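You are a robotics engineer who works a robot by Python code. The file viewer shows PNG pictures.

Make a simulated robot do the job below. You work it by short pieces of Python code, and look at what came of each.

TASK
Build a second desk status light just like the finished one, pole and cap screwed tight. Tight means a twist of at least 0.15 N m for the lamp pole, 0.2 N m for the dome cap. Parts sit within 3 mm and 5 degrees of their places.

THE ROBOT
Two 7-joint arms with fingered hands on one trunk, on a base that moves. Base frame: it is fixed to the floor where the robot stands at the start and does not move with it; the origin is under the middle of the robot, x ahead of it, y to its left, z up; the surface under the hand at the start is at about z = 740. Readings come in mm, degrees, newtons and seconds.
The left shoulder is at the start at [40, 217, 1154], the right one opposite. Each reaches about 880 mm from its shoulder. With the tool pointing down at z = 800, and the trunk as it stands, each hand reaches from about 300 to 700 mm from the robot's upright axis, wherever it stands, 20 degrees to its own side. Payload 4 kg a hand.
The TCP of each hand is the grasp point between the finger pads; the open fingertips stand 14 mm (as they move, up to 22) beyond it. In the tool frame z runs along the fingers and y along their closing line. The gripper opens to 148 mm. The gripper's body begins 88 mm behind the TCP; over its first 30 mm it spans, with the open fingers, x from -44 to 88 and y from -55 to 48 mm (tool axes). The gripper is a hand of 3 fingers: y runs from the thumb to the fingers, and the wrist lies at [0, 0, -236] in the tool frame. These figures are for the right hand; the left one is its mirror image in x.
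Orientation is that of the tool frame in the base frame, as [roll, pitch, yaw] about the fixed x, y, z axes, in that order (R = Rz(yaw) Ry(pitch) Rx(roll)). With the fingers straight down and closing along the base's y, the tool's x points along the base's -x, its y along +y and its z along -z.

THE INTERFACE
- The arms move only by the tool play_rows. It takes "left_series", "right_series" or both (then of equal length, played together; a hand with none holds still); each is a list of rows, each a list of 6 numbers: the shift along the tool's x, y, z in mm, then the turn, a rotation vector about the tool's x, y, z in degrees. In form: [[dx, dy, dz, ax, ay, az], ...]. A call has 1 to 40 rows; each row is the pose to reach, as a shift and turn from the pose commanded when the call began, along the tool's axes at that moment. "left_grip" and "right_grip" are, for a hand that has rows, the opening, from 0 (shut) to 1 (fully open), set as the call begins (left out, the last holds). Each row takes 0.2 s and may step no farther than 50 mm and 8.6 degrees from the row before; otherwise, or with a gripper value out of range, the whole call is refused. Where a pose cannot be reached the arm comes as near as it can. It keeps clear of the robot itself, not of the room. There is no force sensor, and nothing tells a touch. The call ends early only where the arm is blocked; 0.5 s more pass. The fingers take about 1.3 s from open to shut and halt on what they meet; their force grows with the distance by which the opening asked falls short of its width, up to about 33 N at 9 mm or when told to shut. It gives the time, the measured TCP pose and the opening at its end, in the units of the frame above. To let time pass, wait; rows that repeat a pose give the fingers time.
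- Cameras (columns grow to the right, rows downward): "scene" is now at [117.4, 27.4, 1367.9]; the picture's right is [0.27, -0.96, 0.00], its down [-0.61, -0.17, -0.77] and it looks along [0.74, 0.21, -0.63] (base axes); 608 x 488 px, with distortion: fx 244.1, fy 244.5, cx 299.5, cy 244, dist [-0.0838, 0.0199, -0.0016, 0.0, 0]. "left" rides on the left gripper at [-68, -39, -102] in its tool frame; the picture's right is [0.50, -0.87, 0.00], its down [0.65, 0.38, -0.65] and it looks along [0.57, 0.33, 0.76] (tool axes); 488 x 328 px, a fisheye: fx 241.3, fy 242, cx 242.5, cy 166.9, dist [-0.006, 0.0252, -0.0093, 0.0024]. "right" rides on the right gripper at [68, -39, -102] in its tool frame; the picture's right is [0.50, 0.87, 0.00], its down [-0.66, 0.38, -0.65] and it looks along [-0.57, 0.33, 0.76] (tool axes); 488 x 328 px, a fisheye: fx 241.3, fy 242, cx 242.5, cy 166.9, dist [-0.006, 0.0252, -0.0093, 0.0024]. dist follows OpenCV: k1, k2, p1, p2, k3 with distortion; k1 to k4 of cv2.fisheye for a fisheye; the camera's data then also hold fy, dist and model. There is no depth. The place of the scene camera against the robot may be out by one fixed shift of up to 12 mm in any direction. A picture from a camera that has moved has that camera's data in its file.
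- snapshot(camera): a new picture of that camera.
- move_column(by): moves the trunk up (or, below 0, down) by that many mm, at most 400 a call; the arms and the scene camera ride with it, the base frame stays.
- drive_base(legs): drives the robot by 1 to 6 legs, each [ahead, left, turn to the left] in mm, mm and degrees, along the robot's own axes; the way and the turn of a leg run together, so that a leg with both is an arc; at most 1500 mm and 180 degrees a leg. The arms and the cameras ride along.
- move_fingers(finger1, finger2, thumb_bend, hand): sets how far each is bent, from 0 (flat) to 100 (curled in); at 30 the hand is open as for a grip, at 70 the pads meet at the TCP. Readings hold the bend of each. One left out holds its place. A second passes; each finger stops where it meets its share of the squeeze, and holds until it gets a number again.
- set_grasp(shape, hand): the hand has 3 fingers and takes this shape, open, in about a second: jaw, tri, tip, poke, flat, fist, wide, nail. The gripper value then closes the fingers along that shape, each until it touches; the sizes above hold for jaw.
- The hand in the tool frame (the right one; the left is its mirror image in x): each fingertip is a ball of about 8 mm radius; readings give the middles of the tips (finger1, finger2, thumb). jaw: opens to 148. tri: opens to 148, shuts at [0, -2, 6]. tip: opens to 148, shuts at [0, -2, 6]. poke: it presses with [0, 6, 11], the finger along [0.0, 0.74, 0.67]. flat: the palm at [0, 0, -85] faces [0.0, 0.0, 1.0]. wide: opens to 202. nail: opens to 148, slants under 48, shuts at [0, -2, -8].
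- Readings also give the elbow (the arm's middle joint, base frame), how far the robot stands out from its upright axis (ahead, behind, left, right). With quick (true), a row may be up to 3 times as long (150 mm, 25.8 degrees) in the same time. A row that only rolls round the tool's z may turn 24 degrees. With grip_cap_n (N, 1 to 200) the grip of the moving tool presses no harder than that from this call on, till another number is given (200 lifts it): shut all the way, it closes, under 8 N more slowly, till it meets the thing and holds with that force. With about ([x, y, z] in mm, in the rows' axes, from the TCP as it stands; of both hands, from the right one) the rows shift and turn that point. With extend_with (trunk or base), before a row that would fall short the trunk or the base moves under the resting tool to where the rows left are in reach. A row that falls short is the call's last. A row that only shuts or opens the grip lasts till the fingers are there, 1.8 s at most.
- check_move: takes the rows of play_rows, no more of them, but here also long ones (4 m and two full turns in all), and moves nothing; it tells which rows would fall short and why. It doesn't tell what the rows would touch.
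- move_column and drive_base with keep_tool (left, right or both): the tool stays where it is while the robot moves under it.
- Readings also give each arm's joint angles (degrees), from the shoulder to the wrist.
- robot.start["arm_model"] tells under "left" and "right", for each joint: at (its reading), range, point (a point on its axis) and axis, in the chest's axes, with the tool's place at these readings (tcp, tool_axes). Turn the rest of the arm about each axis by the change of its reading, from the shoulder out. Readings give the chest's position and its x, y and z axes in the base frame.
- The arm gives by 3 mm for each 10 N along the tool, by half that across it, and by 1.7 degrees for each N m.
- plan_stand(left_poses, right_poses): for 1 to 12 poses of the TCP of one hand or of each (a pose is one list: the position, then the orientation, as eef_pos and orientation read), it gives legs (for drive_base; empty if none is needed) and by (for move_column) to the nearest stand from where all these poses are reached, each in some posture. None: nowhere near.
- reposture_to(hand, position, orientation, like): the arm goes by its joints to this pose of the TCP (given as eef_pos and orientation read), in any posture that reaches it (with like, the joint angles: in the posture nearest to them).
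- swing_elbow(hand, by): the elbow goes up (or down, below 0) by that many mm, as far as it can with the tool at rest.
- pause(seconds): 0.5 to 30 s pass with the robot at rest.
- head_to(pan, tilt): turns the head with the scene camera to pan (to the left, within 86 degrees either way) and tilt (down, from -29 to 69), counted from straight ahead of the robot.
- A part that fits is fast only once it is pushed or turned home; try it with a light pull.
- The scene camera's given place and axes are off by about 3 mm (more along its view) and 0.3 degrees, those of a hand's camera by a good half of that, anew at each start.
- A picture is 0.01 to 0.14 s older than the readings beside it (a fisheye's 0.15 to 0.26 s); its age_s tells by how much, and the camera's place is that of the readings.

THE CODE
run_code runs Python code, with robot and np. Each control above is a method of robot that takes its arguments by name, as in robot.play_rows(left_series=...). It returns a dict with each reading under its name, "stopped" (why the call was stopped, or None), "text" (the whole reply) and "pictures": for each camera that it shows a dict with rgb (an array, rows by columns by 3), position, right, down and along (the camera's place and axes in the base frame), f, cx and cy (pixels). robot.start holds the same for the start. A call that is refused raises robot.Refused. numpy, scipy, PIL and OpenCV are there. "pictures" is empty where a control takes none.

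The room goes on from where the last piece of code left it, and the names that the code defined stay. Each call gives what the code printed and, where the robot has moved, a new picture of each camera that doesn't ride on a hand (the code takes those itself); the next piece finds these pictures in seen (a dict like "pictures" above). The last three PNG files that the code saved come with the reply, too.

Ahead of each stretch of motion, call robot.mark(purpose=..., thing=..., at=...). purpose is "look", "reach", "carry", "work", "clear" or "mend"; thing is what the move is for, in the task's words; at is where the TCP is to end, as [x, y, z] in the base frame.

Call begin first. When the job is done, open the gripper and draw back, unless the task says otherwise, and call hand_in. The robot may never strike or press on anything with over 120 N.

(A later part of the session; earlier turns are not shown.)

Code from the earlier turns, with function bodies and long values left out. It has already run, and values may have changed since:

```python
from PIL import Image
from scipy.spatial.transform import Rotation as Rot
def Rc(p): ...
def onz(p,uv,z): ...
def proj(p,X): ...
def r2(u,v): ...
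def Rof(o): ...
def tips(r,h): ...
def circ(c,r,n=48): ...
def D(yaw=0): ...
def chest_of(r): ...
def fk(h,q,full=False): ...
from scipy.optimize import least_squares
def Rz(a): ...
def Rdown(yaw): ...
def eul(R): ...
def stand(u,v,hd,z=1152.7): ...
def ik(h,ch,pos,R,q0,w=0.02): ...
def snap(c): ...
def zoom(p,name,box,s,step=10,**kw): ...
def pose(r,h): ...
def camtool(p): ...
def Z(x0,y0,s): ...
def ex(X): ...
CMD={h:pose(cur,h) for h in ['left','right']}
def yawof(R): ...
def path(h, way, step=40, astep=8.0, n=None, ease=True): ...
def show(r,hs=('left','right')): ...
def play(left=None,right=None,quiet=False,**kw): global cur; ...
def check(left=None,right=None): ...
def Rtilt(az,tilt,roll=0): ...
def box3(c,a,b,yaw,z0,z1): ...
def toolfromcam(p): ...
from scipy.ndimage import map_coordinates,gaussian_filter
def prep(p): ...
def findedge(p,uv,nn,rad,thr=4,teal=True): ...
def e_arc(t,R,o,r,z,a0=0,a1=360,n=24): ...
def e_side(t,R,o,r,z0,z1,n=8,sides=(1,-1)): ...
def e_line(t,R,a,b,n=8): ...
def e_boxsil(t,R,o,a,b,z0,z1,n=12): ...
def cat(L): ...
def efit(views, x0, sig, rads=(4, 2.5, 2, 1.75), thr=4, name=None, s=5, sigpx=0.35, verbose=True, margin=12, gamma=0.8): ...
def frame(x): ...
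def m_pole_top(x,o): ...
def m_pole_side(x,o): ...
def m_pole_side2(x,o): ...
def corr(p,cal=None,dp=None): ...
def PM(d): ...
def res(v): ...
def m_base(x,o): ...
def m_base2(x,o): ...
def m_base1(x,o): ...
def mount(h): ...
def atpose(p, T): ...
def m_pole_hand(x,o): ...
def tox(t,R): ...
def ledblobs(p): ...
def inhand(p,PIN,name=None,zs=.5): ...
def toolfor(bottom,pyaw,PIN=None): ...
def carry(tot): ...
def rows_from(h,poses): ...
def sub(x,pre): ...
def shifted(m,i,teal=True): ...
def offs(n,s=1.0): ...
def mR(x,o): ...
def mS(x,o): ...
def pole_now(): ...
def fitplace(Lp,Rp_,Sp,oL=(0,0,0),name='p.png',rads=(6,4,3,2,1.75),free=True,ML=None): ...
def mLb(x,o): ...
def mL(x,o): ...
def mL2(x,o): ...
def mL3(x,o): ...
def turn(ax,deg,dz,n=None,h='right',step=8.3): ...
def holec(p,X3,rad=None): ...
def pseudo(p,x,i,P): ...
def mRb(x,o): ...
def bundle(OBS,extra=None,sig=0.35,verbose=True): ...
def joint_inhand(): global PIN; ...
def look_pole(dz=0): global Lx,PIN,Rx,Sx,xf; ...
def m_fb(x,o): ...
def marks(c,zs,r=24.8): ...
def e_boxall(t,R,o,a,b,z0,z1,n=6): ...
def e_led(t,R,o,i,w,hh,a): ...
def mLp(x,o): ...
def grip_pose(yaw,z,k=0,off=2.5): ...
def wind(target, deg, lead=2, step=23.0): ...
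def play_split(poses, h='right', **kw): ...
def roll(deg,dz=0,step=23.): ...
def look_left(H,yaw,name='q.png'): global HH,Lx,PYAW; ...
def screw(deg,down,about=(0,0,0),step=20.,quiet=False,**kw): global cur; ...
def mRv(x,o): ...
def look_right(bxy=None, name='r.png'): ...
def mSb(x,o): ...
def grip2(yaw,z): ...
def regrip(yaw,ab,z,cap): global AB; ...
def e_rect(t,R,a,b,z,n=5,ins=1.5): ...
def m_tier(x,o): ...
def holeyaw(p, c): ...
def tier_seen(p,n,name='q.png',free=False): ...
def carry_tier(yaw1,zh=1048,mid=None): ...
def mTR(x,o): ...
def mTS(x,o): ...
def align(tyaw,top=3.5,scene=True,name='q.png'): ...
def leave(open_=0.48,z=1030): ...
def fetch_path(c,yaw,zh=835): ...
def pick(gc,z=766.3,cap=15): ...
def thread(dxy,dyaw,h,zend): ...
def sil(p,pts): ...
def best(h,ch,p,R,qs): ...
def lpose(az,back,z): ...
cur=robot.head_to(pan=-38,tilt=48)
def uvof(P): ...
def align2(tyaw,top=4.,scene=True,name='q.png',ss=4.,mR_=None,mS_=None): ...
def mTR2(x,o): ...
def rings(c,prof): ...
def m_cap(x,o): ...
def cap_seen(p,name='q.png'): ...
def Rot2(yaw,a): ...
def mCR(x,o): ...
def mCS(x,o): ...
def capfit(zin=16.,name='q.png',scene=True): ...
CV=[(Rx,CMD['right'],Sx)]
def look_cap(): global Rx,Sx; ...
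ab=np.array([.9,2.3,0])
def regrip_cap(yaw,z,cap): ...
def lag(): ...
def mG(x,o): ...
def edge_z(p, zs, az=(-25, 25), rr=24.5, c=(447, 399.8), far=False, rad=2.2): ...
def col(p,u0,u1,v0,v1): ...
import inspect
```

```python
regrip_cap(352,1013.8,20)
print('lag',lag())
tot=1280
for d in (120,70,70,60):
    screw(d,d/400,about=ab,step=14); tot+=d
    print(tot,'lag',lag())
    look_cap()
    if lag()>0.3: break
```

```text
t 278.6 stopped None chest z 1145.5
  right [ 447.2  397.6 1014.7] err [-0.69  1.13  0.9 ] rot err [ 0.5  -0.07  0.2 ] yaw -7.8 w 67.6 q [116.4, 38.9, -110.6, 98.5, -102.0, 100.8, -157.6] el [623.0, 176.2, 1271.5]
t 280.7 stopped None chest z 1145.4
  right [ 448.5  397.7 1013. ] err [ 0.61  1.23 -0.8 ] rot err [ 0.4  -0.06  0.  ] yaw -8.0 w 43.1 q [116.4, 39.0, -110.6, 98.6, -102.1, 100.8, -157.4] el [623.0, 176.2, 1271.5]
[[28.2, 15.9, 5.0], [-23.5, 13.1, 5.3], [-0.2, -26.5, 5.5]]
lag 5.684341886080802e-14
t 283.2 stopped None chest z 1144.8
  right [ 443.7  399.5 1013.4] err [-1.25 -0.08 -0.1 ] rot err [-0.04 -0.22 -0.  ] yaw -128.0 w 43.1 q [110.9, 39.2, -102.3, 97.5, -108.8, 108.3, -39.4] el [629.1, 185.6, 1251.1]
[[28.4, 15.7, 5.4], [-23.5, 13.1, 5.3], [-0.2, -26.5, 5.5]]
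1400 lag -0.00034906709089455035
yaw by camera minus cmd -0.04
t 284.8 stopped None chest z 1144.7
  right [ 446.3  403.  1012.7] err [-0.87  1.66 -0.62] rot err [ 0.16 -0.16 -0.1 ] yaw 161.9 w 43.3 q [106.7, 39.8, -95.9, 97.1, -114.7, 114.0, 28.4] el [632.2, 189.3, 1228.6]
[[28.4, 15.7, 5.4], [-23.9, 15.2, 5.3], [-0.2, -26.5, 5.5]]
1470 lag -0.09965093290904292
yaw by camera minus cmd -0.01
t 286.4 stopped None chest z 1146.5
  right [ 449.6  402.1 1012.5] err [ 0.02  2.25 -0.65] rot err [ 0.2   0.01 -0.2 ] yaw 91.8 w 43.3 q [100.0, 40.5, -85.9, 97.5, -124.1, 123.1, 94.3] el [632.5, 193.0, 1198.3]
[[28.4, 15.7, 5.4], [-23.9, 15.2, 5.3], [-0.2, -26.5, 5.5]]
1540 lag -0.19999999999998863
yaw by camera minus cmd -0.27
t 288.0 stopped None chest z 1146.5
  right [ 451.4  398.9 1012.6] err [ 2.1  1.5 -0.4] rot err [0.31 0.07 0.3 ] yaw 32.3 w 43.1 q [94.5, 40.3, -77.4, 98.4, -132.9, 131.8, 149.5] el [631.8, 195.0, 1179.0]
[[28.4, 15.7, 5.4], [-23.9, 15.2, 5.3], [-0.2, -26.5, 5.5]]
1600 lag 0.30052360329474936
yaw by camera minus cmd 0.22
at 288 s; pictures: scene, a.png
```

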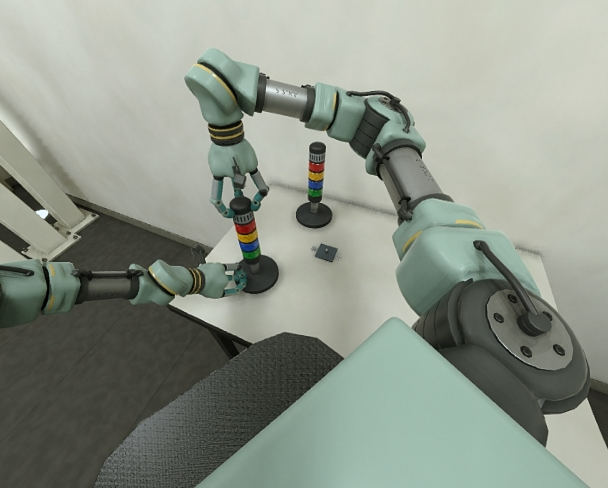

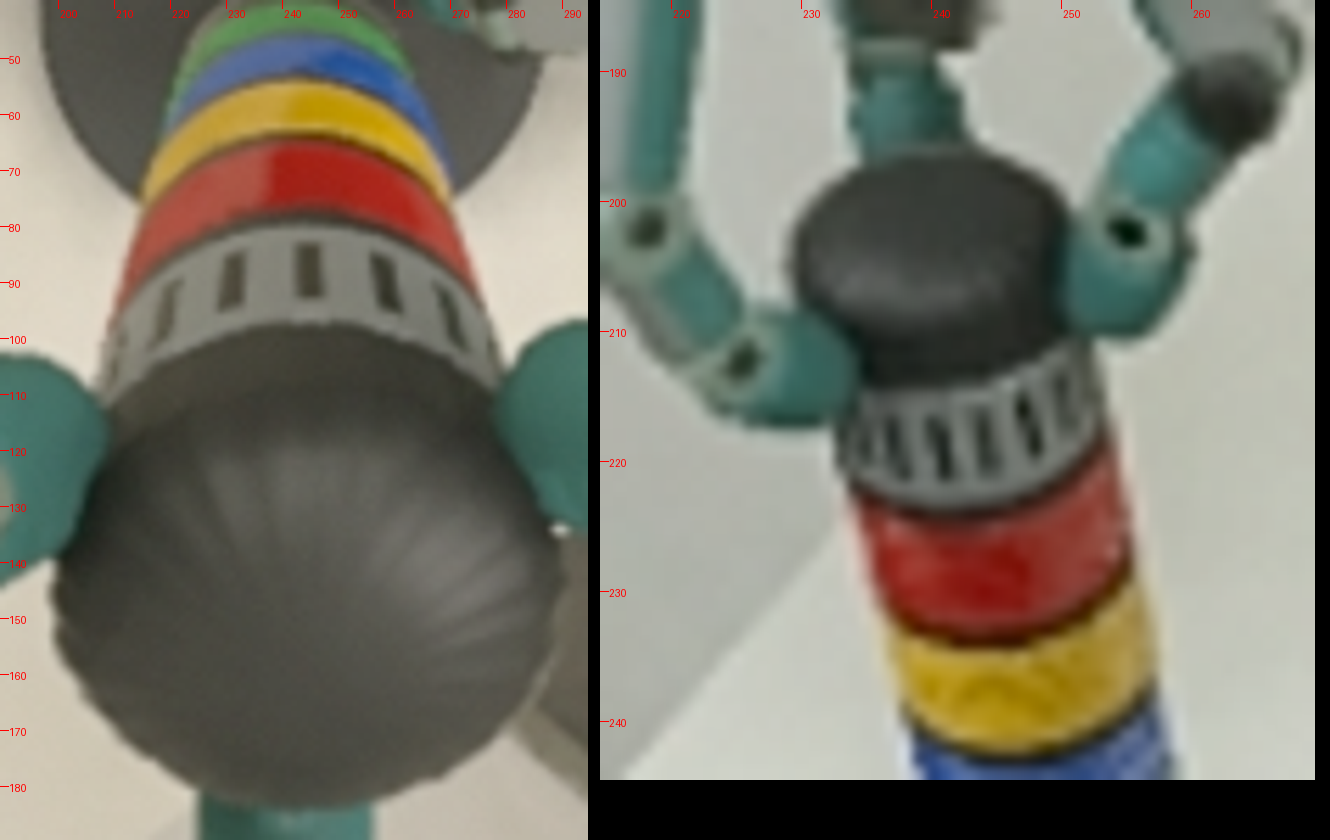

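```python
am=robot.start['arm_model']['right']
print({k:(v if k!='joints' else [j['range'] for j in v]) for k,v in am.items()} if isinstance(am,dict) else am)
for i,(Rx_,c,Sx_) in enumerate(CV):
    t,R=toolfromcam(Rx_)
    print(i,round(yawof(c[1]),1),'lag',round((yawof(R)-yawof(c[1])+180)%360-180,2),np.round(t-c[0],1))
idx=[i for i,v in enumerate(CV) if abs(yawof(v[1][1])-32)<1]
print(idx)
im=Image.new('RGB',(1400,900))
for k,i in enumerate(idx[-3:]):
    im.paste(zoom(CV[i][2],None,(215,188,268,300),8,gamma=.8),(k*460,0))
im.save('a.png')
```

```text
{'at': [103.19, 19.54, -94.38, 103.9, -111.36, 105.4, 140.29], 'range': [[-66.0, 170.0], [-23.0, 147.0], [-147.0, 147.0], [2.0, 144.0], [-164.0, 164.0], [-164.0, 164.0], [-172.0, 172.0]], 'point': [[34.9, -147.9, 0.8], [34.9, -218.0, 0.7], [135.4, -254.7, 24.7], [380.0, -312.1, 80.7], [419.1, -226.8, 82.8], [440.3, -39.4, 73.7], [440.7, -39.2, 18.7]], 'axis': [[0.0, -1.0, -0.0013], [0.2324, 0.0013, -0.9726], [0.9166, -0.3348, 0.2186], [-0.2069, 0.0707, 0.9758], [0.1119, 0.9925, -0.0482], [-0.6626, 0.5541, -0.5039], [0.0073, 0.0021, -1.0]], 'slides': [False, False, False, False, False, False, False], 'tcp': [442.0, -38.9, -162.0], 'tool_axes': [[-1.0, -0.0002, -0.0073], [-0.0002, 1.0, 0.002], [0.0073, 0.0021, -1.0]]}
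0 -10.0 lag 0.05 [-2.7  1.   1.4]
1 -170.0 lag -0.23 [-0.7  0.3  2.2]
2 30.0 lag 0.13 [-1.2  1.8  2.3]
3 -8.0 lag -0.05 [-0.8  1.8  0.8]
4 -118.0 lag -0.12 [-0.6  0.9  0.3]
5 137.0 lag -0.27 [-1.2  1.5  1.4]
6 32.0 lag 0.06 [-0.5  1.4  0.2]
7 -88.0 lag -0.26 [-1.7  1.4  1.2]
8 -168.0 lag -0.35 [-2.3  2.9  0.7]
9 112.0 lag -0.24 [-1.7  2.  -0.3]
10 32.0 lag -0.27 [-1.3  0.7 -0.2]
11 -168.0 lag 0.07 [-1.3  2.1  0.1]
12 112.0 lag -0.39 [0.2 2.  0.5]
13 32.0 lag -0.3 [0.2 2.2 0.6]
14 -128.0 lag -0.04 [-2.1  1.5  0. ]
15 162.0 lag -0.01 [-2.5  2.2  0. ]
16 92.0 lag -0.27 [-1.   2.9  1.1]
17 32.0 lag 0.22 [0.1 2.4 0.4]
[6, 10, 13, 17]
at 288 s; pictures: a.png
```

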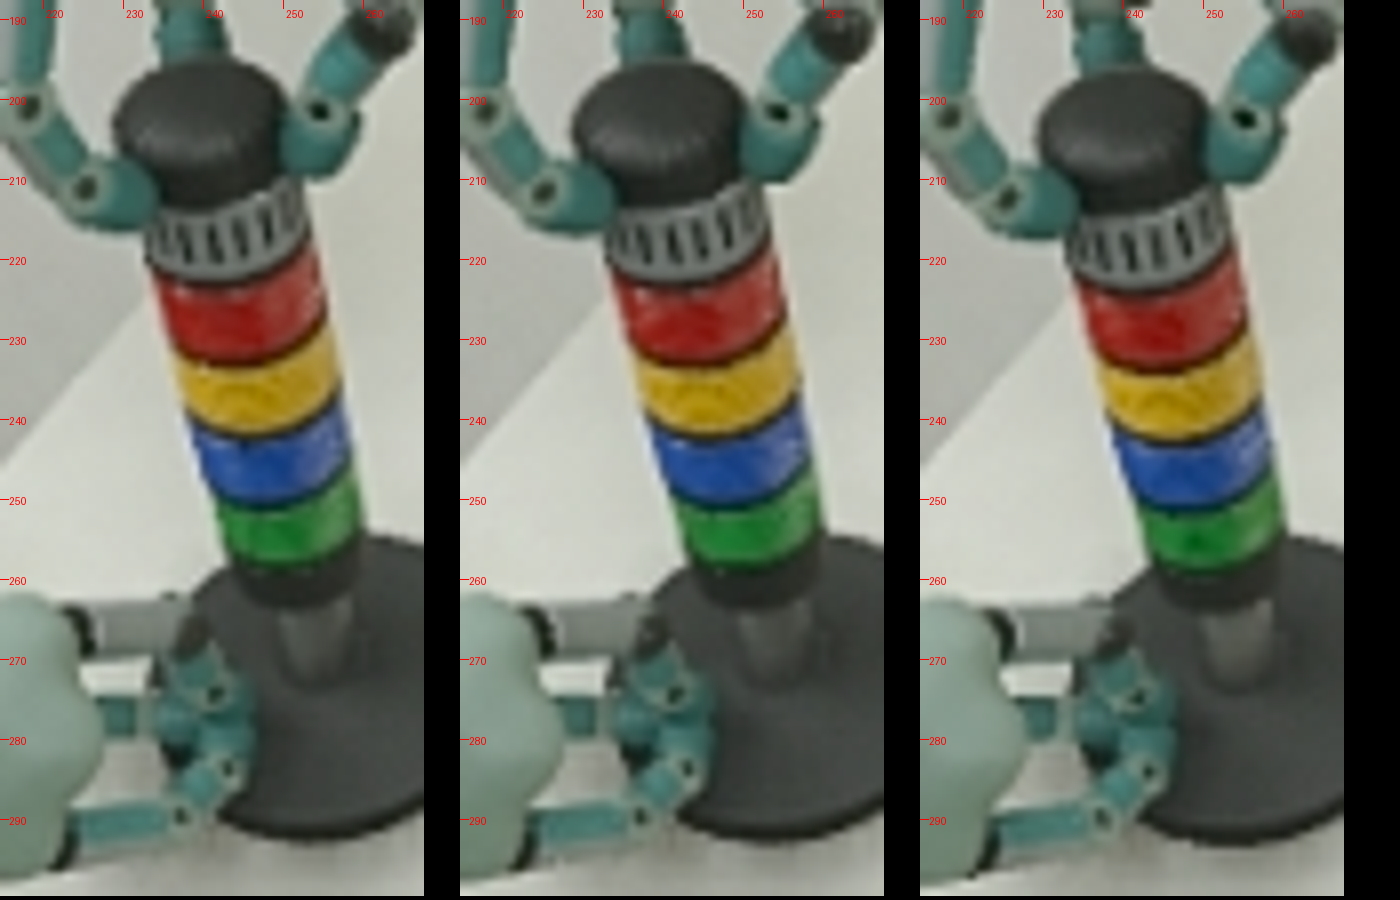

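```python
screw(15,0.0,about=ab,step=4,right_grip=0.0,grip_cap_n=28); tot+=15
print(tot,'lag',lag())
look_cap()
```

```text
t 289.3 stopped None chest z 1146.4
  right [ 449.4  397.2 1011.8] err [ 0.55  0.27 -1.2 ] rot err [ 0.15 -0.16  0.5 ] yaw 17.5 w 43.2 q [93.1, 40.0, -75.3, 98.5, -135.5, 134.5, 162.6] el [634.7, 199.1, 1170.7]
[[29.4, 14.5, 5.2], [-21.4, 15.1, 5.4], [-0.2, -26.5, 5.5]]
1615 lag 0.5003490654959819
yaw by camera minus cmd 0.35
at 290 s; pictures: scene, a.png
```

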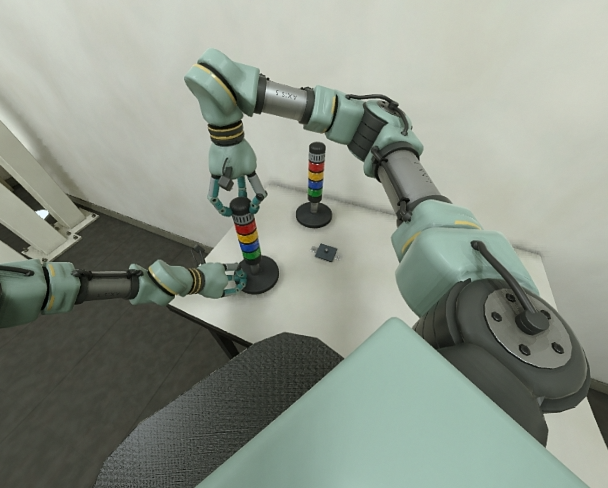

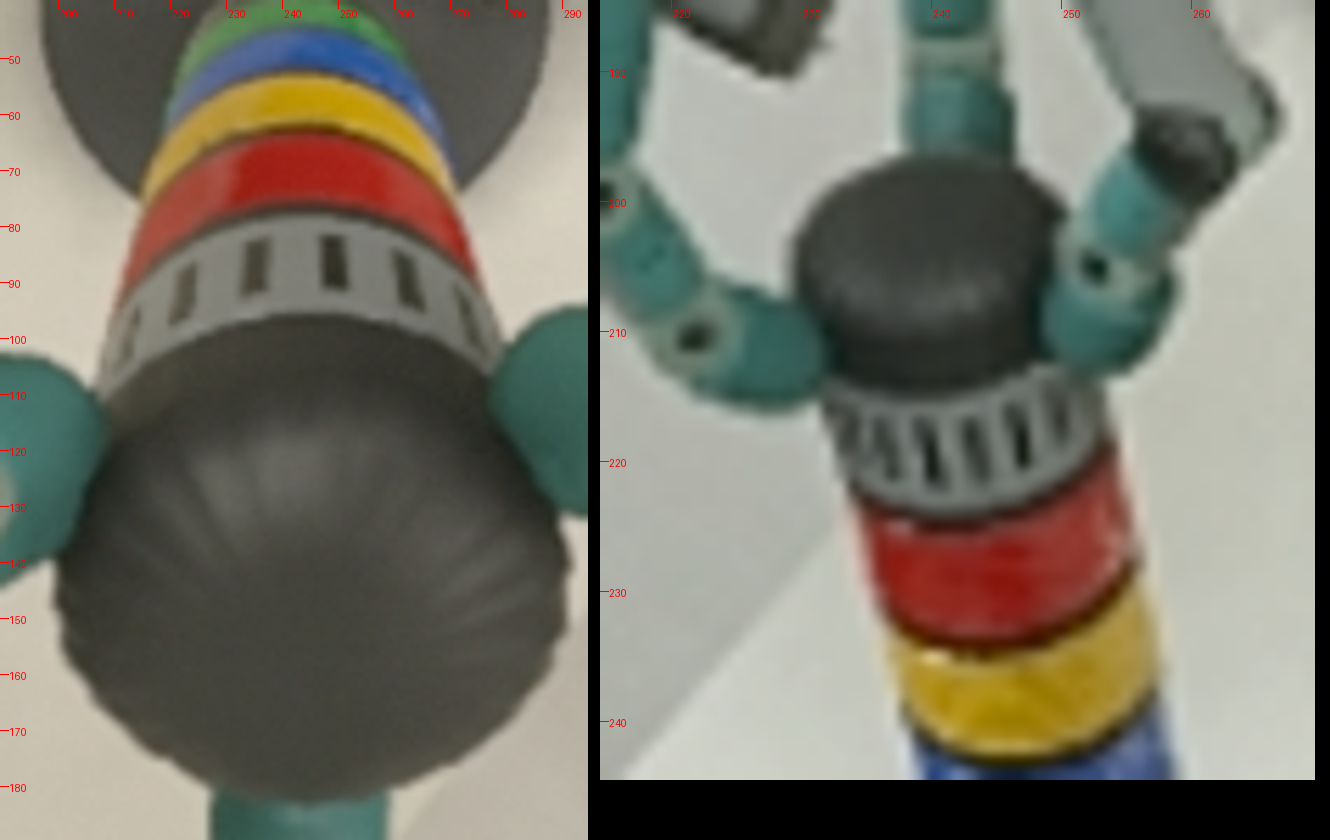

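```python
L1=snap('right'); L1b=snap('right')
im=Image.new('RGB',(1464,984)); im.paste(Image.fromarray(L1['rgb']).resize((1464,984),Image.BICUBIC),(0,0)); im.save('a.png')
print([k for k in L1.keys()])
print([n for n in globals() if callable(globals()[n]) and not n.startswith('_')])
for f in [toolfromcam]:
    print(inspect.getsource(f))
```

```text
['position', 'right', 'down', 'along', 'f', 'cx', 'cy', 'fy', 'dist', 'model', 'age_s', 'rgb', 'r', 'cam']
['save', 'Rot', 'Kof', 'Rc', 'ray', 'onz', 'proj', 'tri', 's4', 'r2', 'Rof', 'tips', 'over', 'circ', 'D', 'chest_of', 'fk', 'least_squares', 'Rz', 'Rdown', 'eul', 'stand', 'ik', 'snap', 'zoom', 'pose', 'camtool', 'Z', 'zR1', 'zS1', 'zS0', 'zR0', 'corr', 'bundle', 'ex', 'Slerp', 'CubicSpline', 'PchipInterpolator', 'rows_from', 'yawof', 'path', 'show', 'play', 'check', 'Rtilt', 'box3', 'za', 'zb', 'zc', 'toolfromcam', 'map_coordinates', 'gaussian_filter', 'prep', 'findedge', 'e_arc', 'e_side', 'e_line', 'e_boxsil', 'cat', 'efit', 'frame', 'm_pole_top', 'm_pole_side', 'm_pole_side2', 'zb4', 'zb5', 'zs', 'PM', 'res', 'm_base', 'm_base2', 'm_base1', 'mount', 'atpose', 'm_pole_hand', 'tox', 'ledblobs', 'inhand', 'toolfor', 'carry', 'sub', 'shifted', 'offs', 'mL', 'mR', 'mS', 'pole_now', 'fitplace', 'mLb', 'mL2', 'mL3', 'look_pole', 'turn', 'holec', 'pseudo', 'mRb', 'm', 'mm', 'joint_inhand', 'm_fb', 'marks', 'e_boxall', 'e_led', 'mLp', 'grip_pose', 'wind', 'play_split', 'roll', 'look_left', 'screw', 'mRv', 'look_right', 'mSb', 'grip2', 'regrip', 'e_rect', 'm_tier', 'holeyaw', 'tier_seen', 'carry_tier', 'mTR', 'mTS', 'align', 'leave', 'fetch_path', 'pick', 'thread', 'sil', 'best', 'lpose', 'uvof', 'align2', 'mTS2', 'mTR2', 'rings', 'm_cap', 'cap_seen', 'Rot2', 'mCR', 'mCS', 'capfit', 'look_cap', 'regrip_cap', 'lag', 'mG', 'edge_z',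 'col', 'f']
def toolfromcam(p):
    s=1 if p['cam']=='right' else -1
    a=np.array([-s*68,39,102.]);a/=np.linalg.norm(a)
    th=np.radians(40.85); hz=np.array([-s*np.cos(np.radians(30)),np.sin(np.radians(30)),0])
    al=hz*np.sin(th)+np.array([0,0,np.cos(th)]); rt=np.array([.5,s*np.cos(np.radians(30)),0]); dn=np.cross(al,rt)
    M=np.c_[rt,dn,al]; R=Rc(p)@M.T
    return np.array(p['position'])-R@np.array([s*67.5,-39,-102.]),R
at 290 s; pictures: a.png
```

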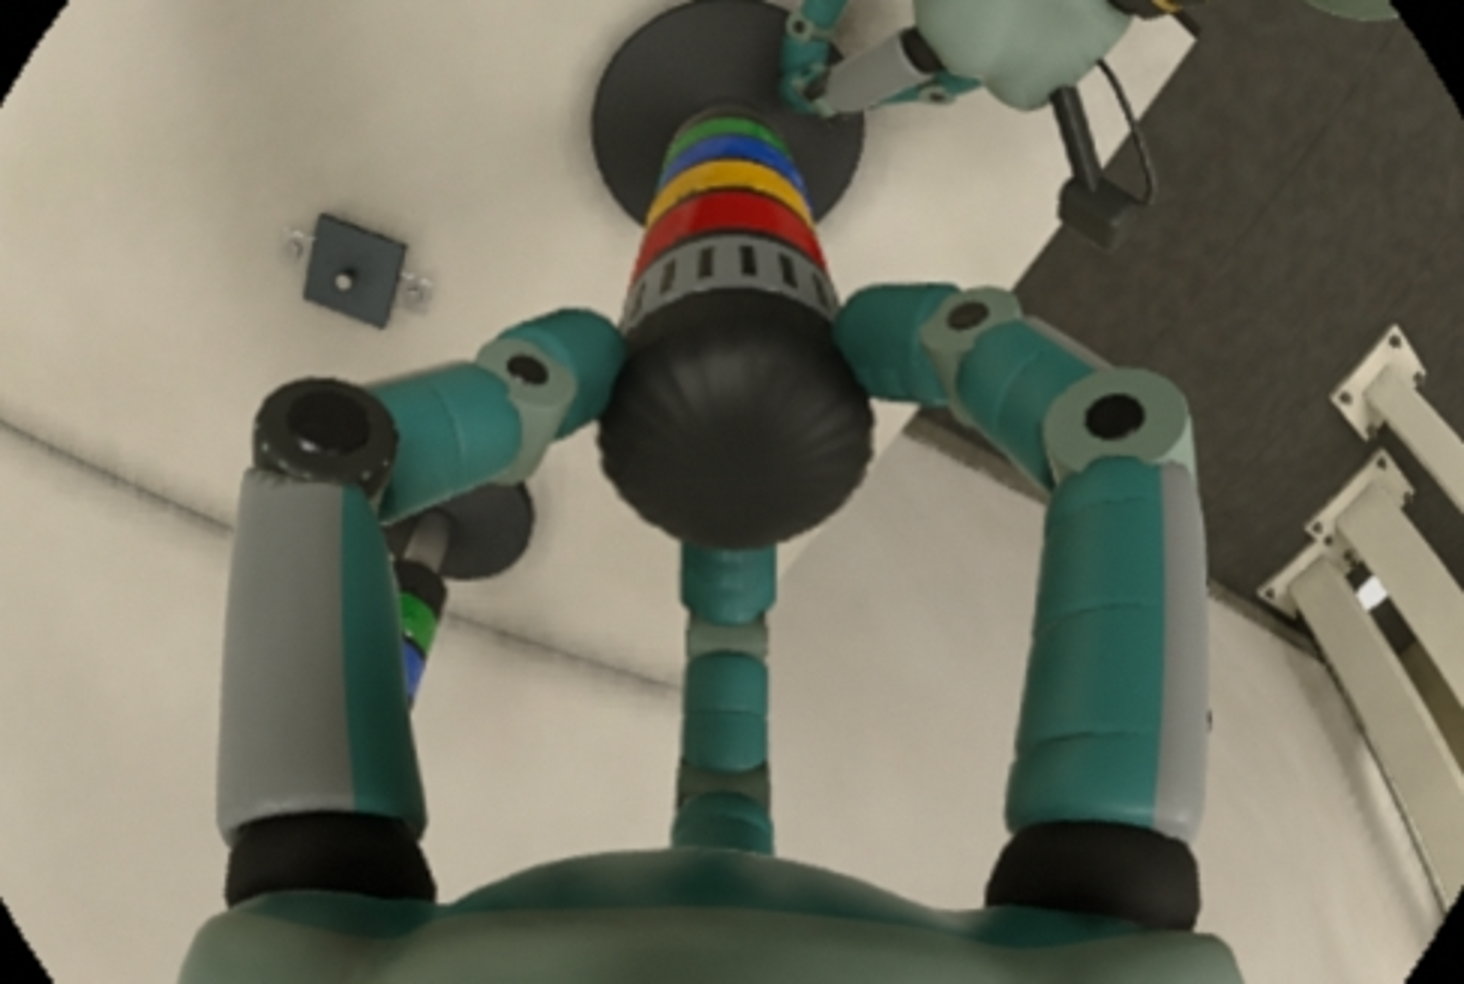

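```python
import cv2
im=Image.new('RGB',(1464,984)); 
for k,i in enumerate([6,10,13,17]):
    im.paste(Image.fromarray(CV[i][0]['rgb']).resize((732,492),Image.BICUBIC),((k%2)*732,(k//2)*492))
im.save('a.png')
```

```text
at 290 s; pictures: a.png
```

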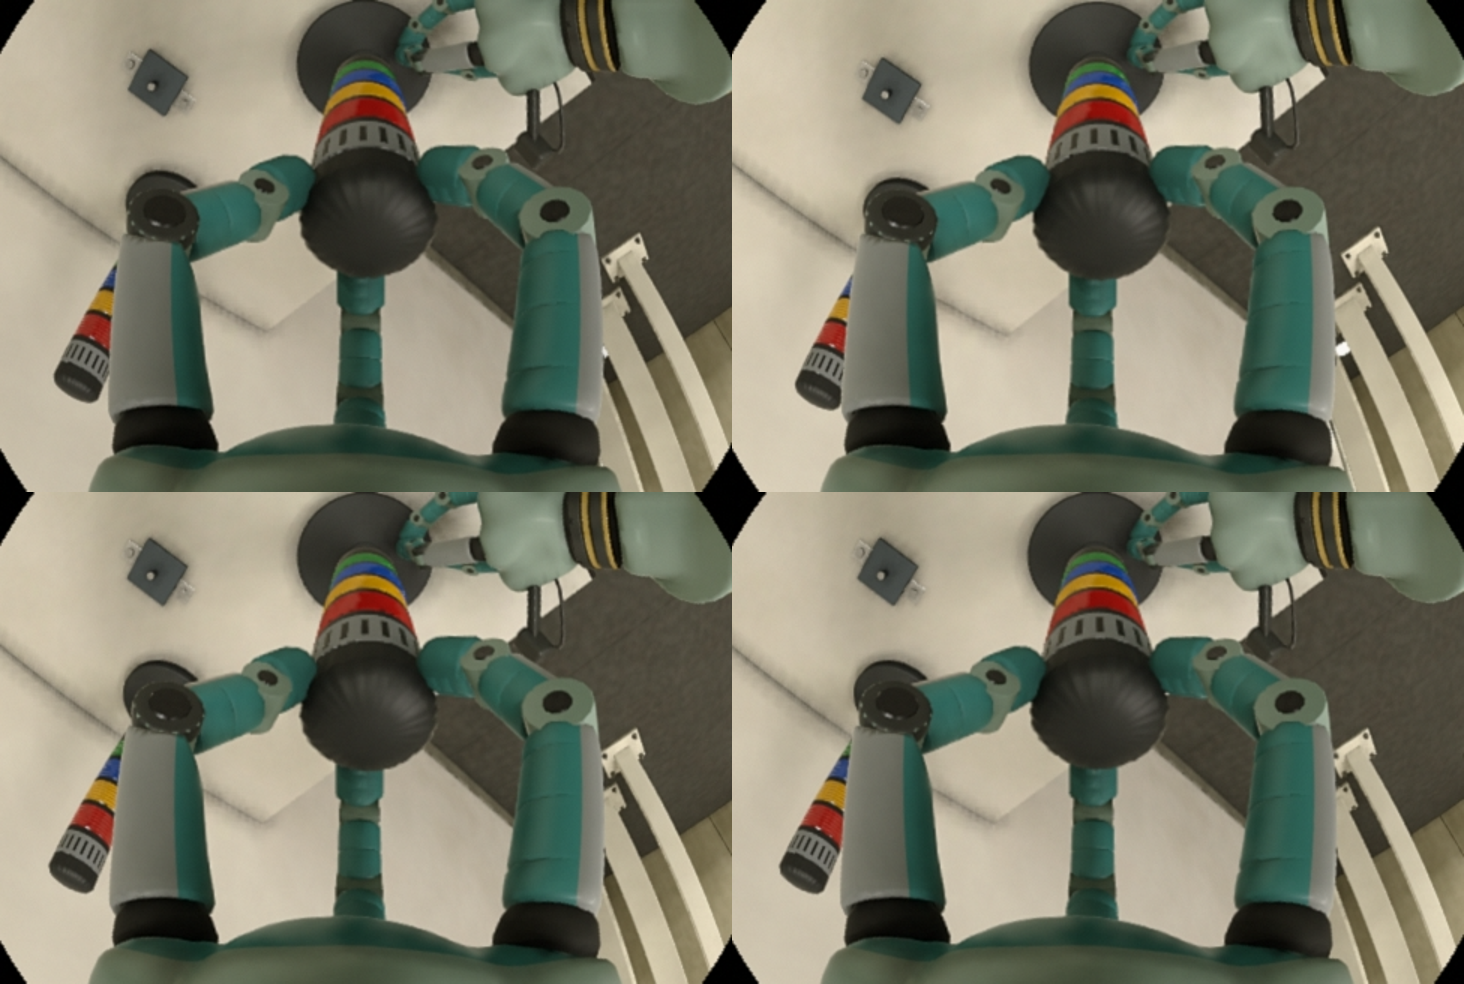

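```python
screw(7,0.0,about=ab,step=2.5,right_grip=0.0,grip_cap_n=33); tot+=7
print(tot,'lag',lag())
import time; time.sleep(1.0)
L2=snap('right'); L2b=snap('right'); S2=snap('scene'); C2=CMD['right']
print('cam lag',(yawof(toolfromcam(L2)[1])-yawof(C2[1])+180)%360-180, L2['age_s'])
im=Image.new('RGB',(1330,840)); im.paste(zoom(L1,None,(190,40,295,190),5.6,gamma=.7),(0,0)); im.paste(zoom(L2,None,(190,40,295,190),5.6,gamma=.7),(600,0)); im.save('a.png')
```

```text
t 290.9 stopped None chest z 1146.4
  right [ 450.   394.8 1013.5] err [ 1.4  -1.96  0.5 ] rot err [ 0.02 -0.1   0.4 ] yaw 10.4 w 43.6 q [92.5, 39.8, -74.3, 98.6, -136.7, 136.1, 169.0] el [631.5, 200.7, 1168.6]
[[27.7, 14.4, 5.3], [-22.2, 13.9, 5.0], [0.2, -26.8, 5.3]]
1622 lag 0.4000000000000057
cam lag 0.4335012560774203 0.241
at 291 s; pictures: scene, a.png
```

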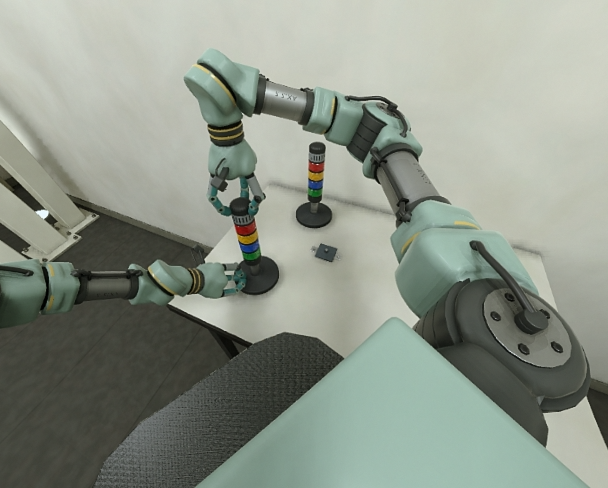

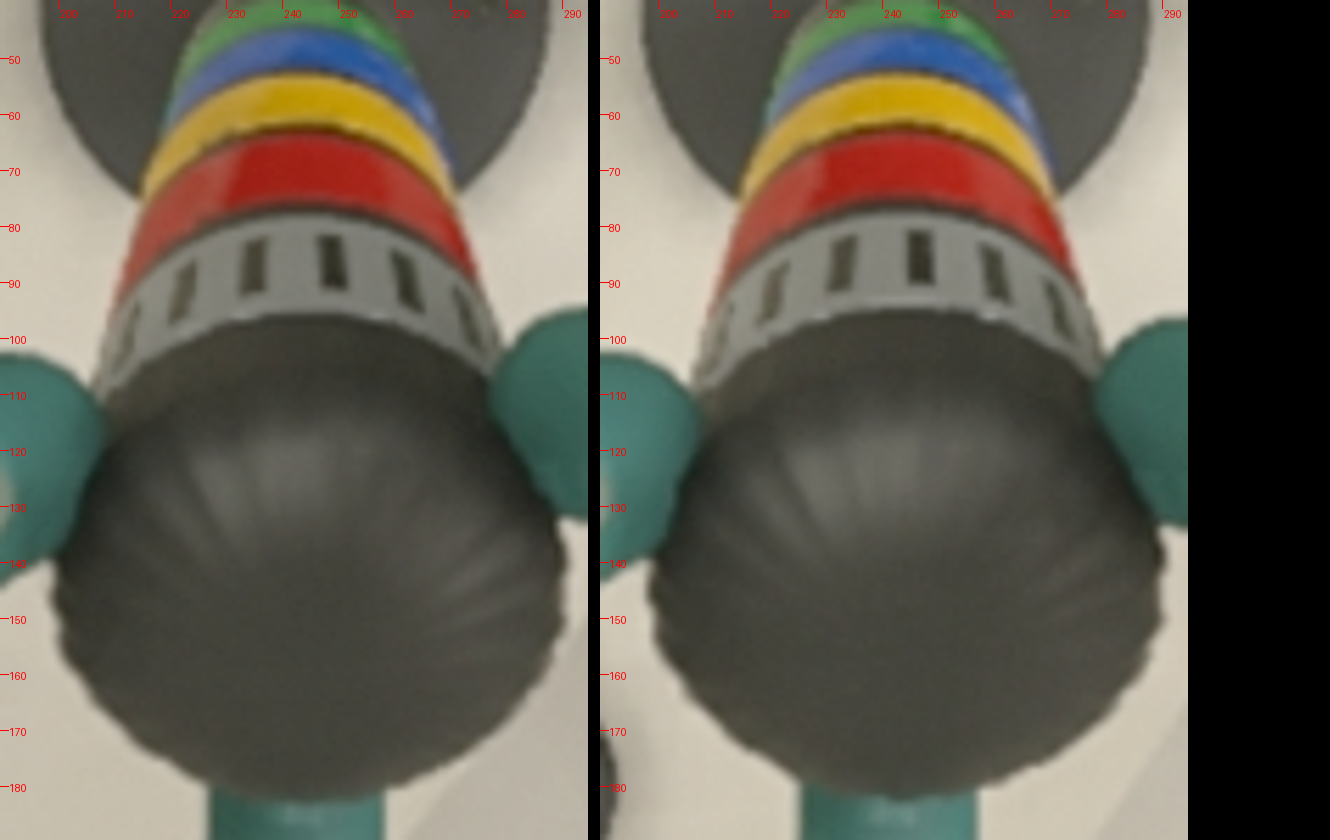

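```python
t,R=CMD['right']
play(right=[(t,R)],right_grip=0.46)
time.sleep(1.0)
U2=snap('right'); U2b=snap('right'); SU2=snap('scene')
print('lag',lag(),'cam lag',(yawof(toolfromcam(U2)[1])-yawof(C2[1])+180)%360-180)
im=Image.new('RGB',(1464,984)); 
for k,p in enumerate([L1,L2,U2,U2b]):
    im.paste(Image.fromarray(p['rgb']).resize((732,492),Image.BICUBIC),((k%2)*732,(k//2)*492))
im.save('a.png')
```

```text
t 292.8 stopped None chest z 1146.9
  right [ 447.6  398.8 1014.9] err [-1.    2.04  1.9 ] rot err [ 0.13 -0.18 -0.2 ] yaw 9.8 w 67.2 q [92.6, 39.7, -74.2, 98.4, -136.9, 136.1, 169.5] el [632.2, 200.8, 1166.9]
lag -0.19965093450403515 cam lag -0.17649590329514808
at 293 s; pictures: scene, a.png
```

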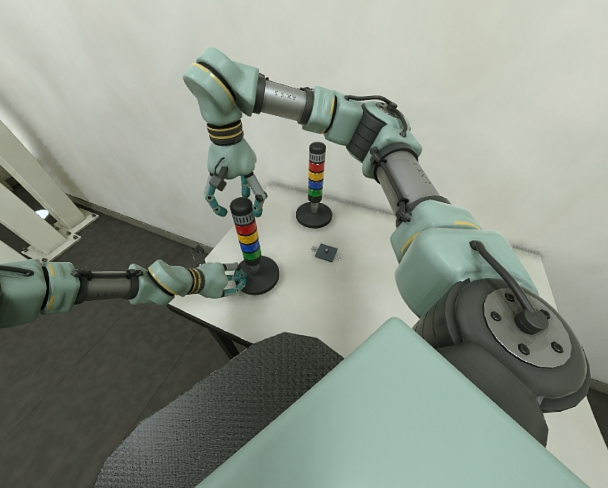

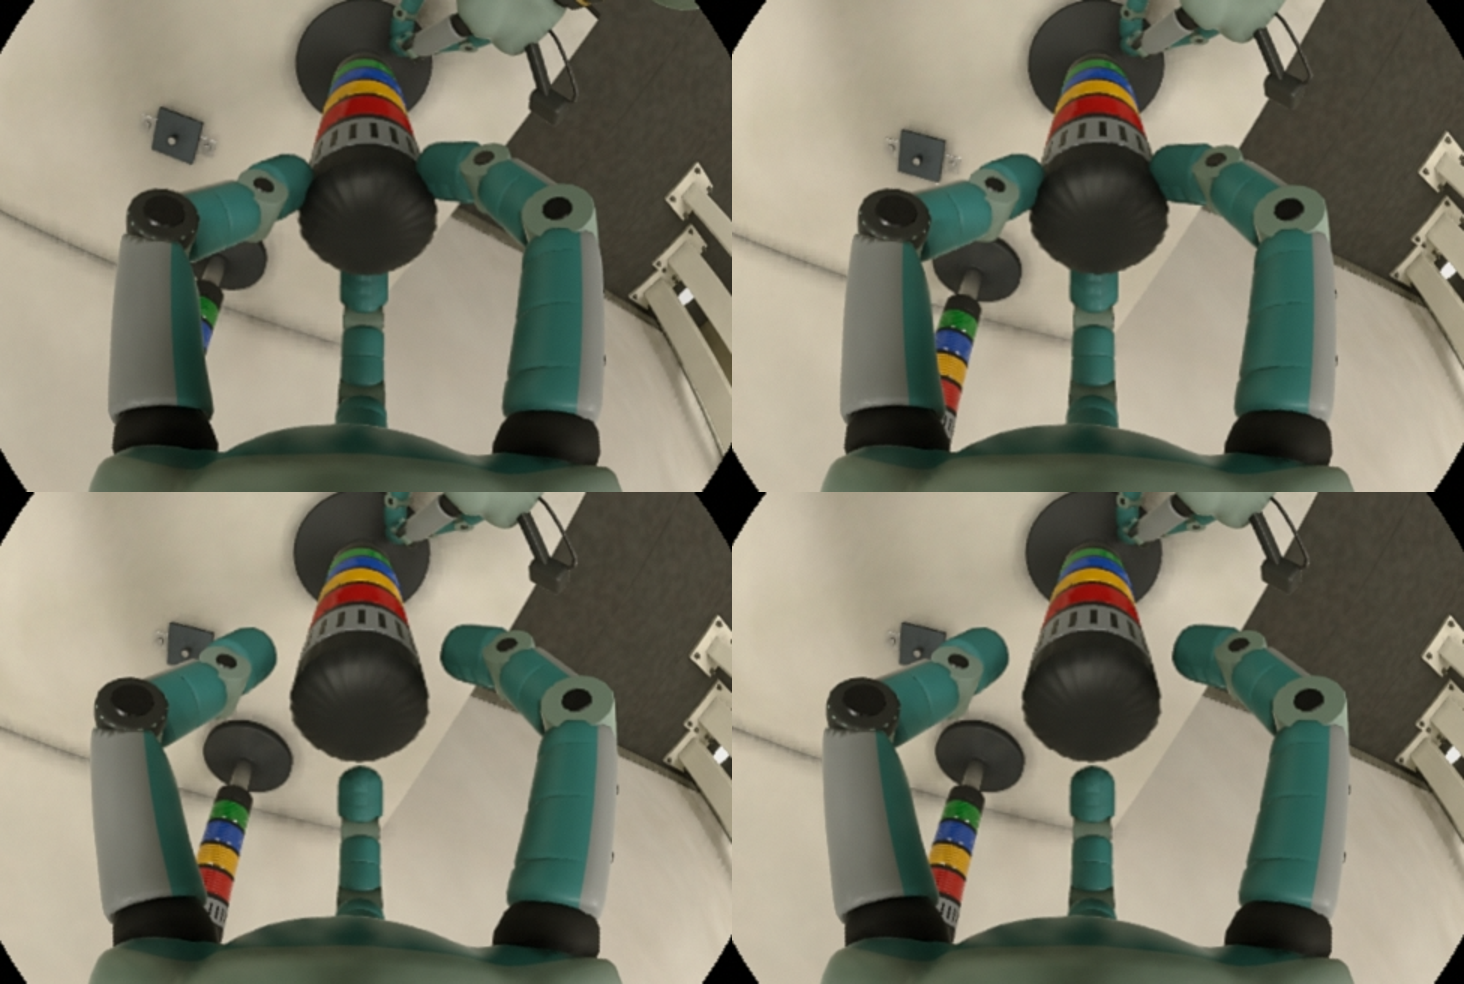

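```python
def gray(p): 
    g=p['rgb'].astype(np.float32).mean(2); return g
def relpose(A,B,feats,draw=None):
    ga,gb=gray(A),gray(B)
    X=[];uvb=[]
    for (u,v,z,w) in feats:
        # local affine brightness + shift alignment
        Xw=onz(A,(u,v),z); g0=proj(B,Xw)
        yy,xx=np.mgrid[-w:w+1,-w:w+1]
        Pw=onz(A,np.c_[u+xx.ravel(),v+yy.ravel()],z); uv0=proj(B,Pw)
        ta=map_coordinates(gaussian_filter(ga,.7),[v+yy.ravel(),u+xx.ravel()],order=3)
        gbs=gaussian_filter(gb,.7)
        def rs(x): 
            return map_coordinates(gbs,[uv0[:,1]+x[1],uv0[:,0]+x[0]],order=3,mode='nearest')*x[2]+x[3]-ta
        s=least_squares(rs,[0,0,1,0],diff_step=None)
        X.append(Xw);uvb.append(g0+s.x[:2]); 
        if draw: print((u,v),np.round(s.x[:2],2),round(np.sqrt(np.mean(s.fun**2)),1))
    X=np.array(X);uvb=np.array(uvb)
    def mod(x):
        M=Rot.from_rotvec(np.radians(x[3:])).as_matrix()@Rc(B)
        q=dict(B); q['position']=np.array(B['position'])+x[:3]; q['right'],q['down'],q['along']=M.T; return q
    s=least_squares(lambda x:np.r_[(proj(mod(x),X)-uvb).ravel(),x[:3]*.02],np.zeros(6))
    q=mod(s.x); cov=np.linalg.inv(s.jac.T@s.jac)*max(np.mean(s.fun**2),.05**2)
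    print('corr',np.round(s.x,2),'sd',np.round(np.sqrt(np.diag(cov)),2),'rms',round(np.sqrt(np.mean(s.fun**2)),2))
    dR=Rot.from_matrix(Rc(q)@Rc(A).T).as_rotvec(degrees=True)
    print('true turn A->B',np.round(dR,2),'tcp shift',np.round(toolfromcam(q)[0]-toolfromcam(A)[0],1))
    return q
im=Image.new('RGB',(1464,984)); im.paste(zoom(L2,None,(0,0,488,328),3),(0,0)); im.save('a.png')
im=Image.new('RGB',(1464,984)); im.paste(zoom(U2,None,(0,0,488,328),3),(0,0)); im.save('b.png')
```

```text
at 293 s; pictures: a.png, b.png
```

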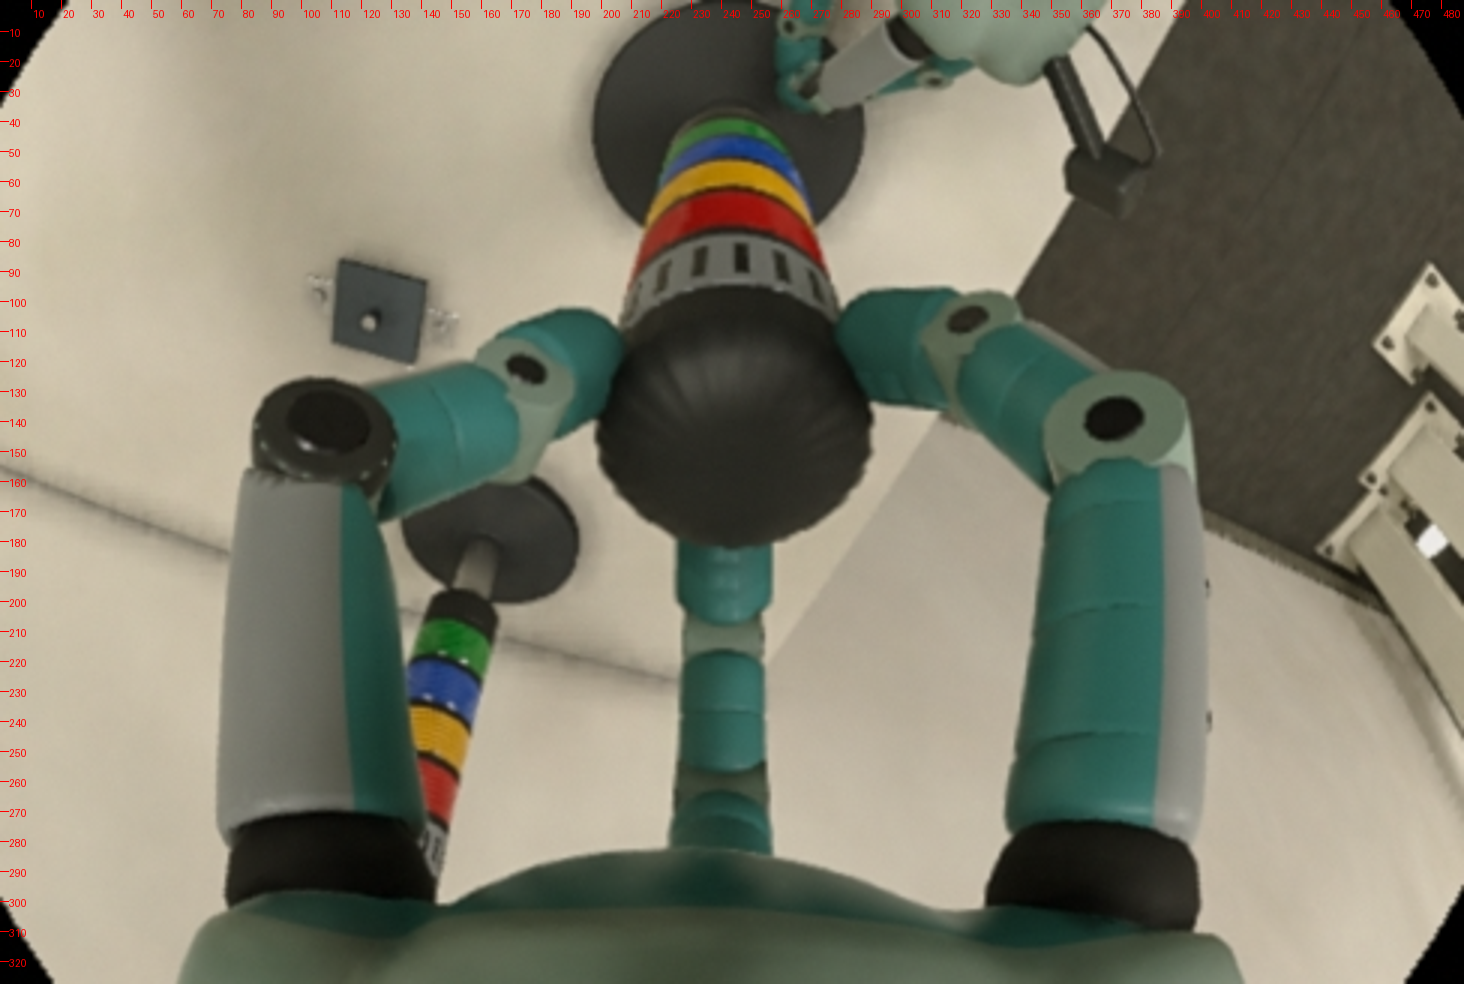

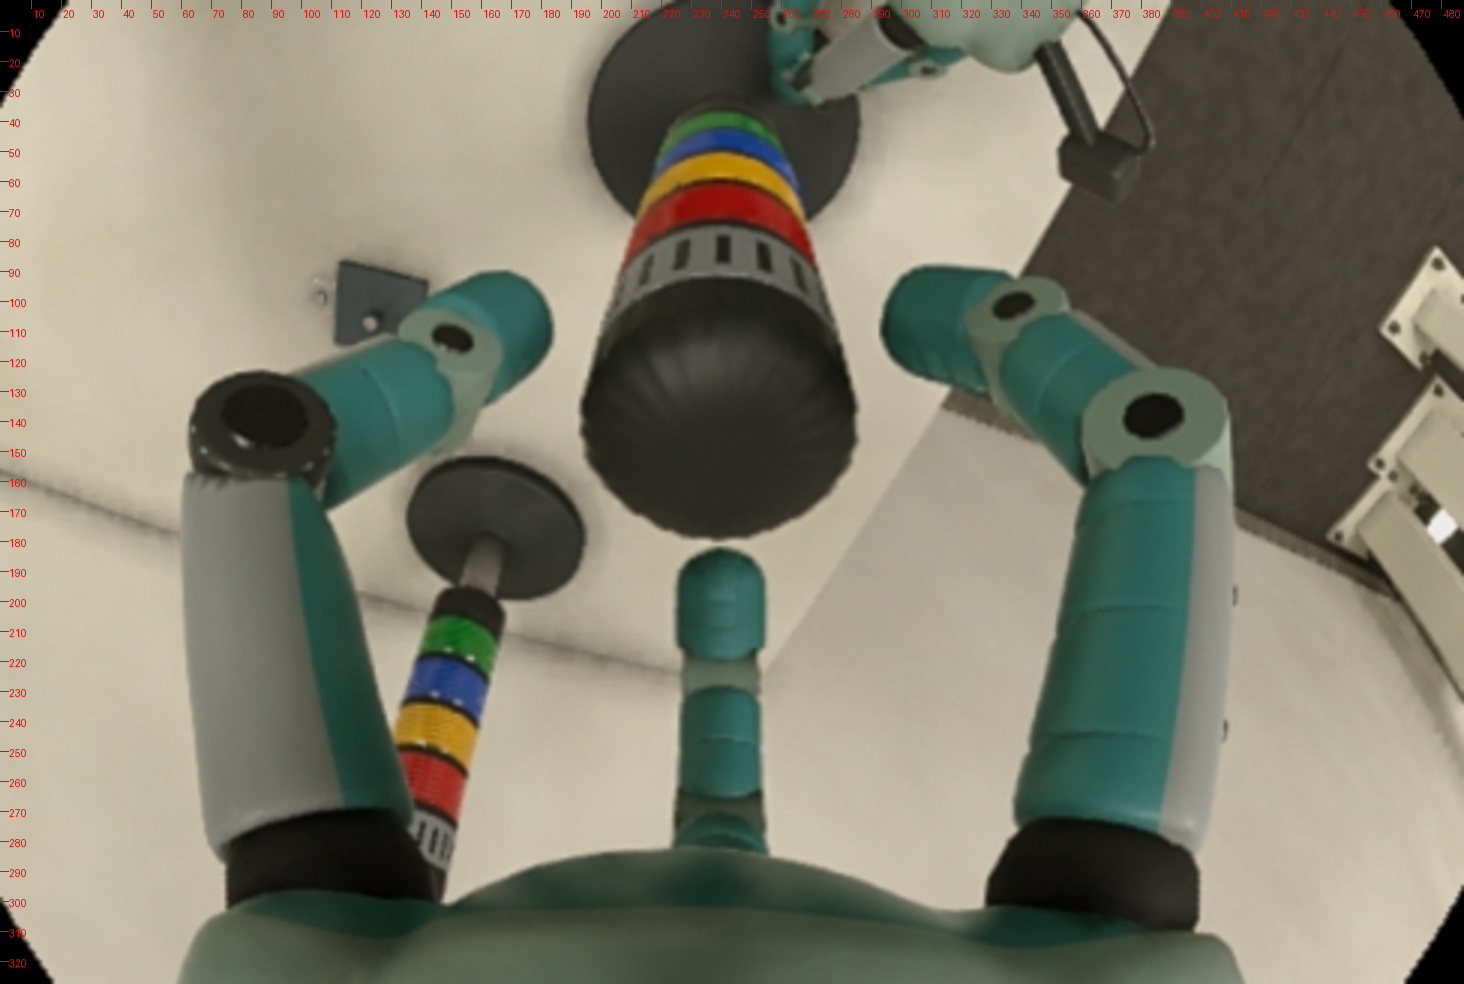

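```python
F2=[(112,92,752,7),(123,103,755,6),(181,192,752,8),(160,196,830,7),(152,220,880,8),(148,252,935,7),(466,112,0,8),(475,94,0,7),(460,160,0,8),(445,181,0,8),(476,180,100,8),(458,200,0,8),(360,52,860,8),(345,20,860,8)]
q=relpose(L2,U2,F2,draw=True)
q=relpose(L2b,U2b,F2)
```

```text
(112, 92) [0.06 0.06] 8.7
(123, 103) [0.31 0.27] 5.2
(181, 192) [0.17 0.01] 5.5
(160, 196) [ 0.68 -0.02] 9.8
(152, 220) [ 0.11 -0.13] 9.1
(148, 252) [ 0.99 -0.65] 6.6
(466, 112) [ 1.46 -1.92] 4.7
(475, 94) [ 0.21 -0.23] 29.4
(460, 160) [ 0.23 -0.16] 21.8
(445, 181) [ 1.94 -1.61] 3.1
(476, 180) [ 0.06 -0.04] 33.6
(458, 200) [ 2.66 -0.87] 4.2
(360, 52) [-0.64 -0.13] 8.4
(345, 20) [-0.51 -0.2 ] 8.3
corr [-1.91  0.65 -0.09 -0.01 -0.22 -0.26] sd [0.81 0.51 0.78 0.07 0.12 0.05] rms 0.57
true turn A->B [ 0.28 -0.29 -0.87] tcp shift [-0.5  2.4  0.9]
corr [-0.39  0.72  1.18 -0.11  0.04 -0.22] sd [0.66 0.41 0.63 0.05 0.1  0.04] rms 0.46
true turn A->B [ 0.18 -0.04 -0.83] tcp shift [0.5 2.4 1.8]
at 293 s; pictures: none, as the robot has not moved
```

```python
def gray(p): return p['rgb'].astype(np.float64).mean(2)
q=relpose(L2,U2,F2,draw=True)
q=relpose(L2b,U2b,F2)
```

```text
(112, 92) [0.84 0.85] 3.4
(123, 103) [0.8  0.57] 2.2
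(181, 192) [ 1.32 -0.2 ] 1.5
(160, 196) [ 1.54 -0.21] 5.9
(152, 220) [ 1.44 -0.12] 3.7
(148, 252) [ 1.6  -0.35] 4.0
(466, 112) [ 1.59 -1.97] 4.2
(475, 94) [ 1.63 -2.11] 3.2
(460, 160) [ 1.95 -1.79] 3.4
(445, 181) [ 2.02 -1.68] 2.9
(476, 180) [ 2.07 -1.96] 4.9
(458, 200) [ 2.22 -1.41] 3.7
(360, 52) [-0.91 -0.86] 3.3
(345, 20) [-1.11 -0.75] 2.3
corr [-2.54  0.96  0.48 -0.01 -0.26 -0.58] sd [0.12 0.08 0.12 0.01 0.02 0.01] rms 0.08
true turn A->B [ 0.28 -0.34 -1.19] tcp shift [-0.8  2.4  1.5]
corr [-2.55  0.96  0.49 -0.01 -0.26 -0.58] sd [0.12 0.07 0.11 0.01 0.02 0.01] rms 0.08
true turn A->B [ 0.28 -0.34 -1.19] tcp shift [-0.8  2.4  1.5]
at 293 s; pictures: none, as the robot has not moved
```

```python
tl,Rl=CMD['left']; tr,Rr=CMD['right']
print(tl,np.round(Rl,2),tr,yawof(Rr))
pl=path('left',[(tl+[-2,0,16],Rl),(tl+[-45,0,58],Rl),(tl+[-105,-10,115],Rl)],step=30)
pr=path('right',[(np.r_[tr[:2],1062],Rr),(np.r_[470,340,1090],Rdown(30)),(np.r_[520,240,1095],Rdown(60))],step=35)
print(len(pl),len(pr))
check(left=pl); check(right=pr)
print({k:v for k,v in cur.items() if k.startswith('left')})
```

```text
[394.5 399.8 767.3] [[ 0.   -0.71  0.71]
 [-1.    0.    0.  ]
 [ 0.   -0.71 -0.71]] [ 448.6   396.76 1013.  ] 9.99999999999999
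8 10
every row is in reach
left fingertips at the last pose, as now bent (base frame): [[293.0, 395.0, 878.0], [293.0, 385.0, 878.0], [299.0, 390.0, 883.0]]
every row is in reach
right fingertips at the last pose, as now bent (base frame): [[483.0, 219.0, 1089.0], [520.0, 282.0, 1089.0], [557.0, 219.0, 1089.0]]
{'left_eef_pos': [393.4, 402.1, 773.4], 'left_orientation': [-134.9, 0.2, -89.8], 'left_grip_width': 0.1, 'left_shape': 'jaw', 'left_bend': [71.0, 71.0, 70.0], 'left_fingertips': [[-5.3, 0.7, 6.1], [4.6, 1.4, 6.2], [-0.1, -6.7, 6.0]], 'left_joint angles': [91.3, 0.3, -135.3, 84.2, 3.9, 0.1, -86.9], 'left_elbow': [27.9, 366.7, 1135.5]}
at 293 s; pictures: scene
```

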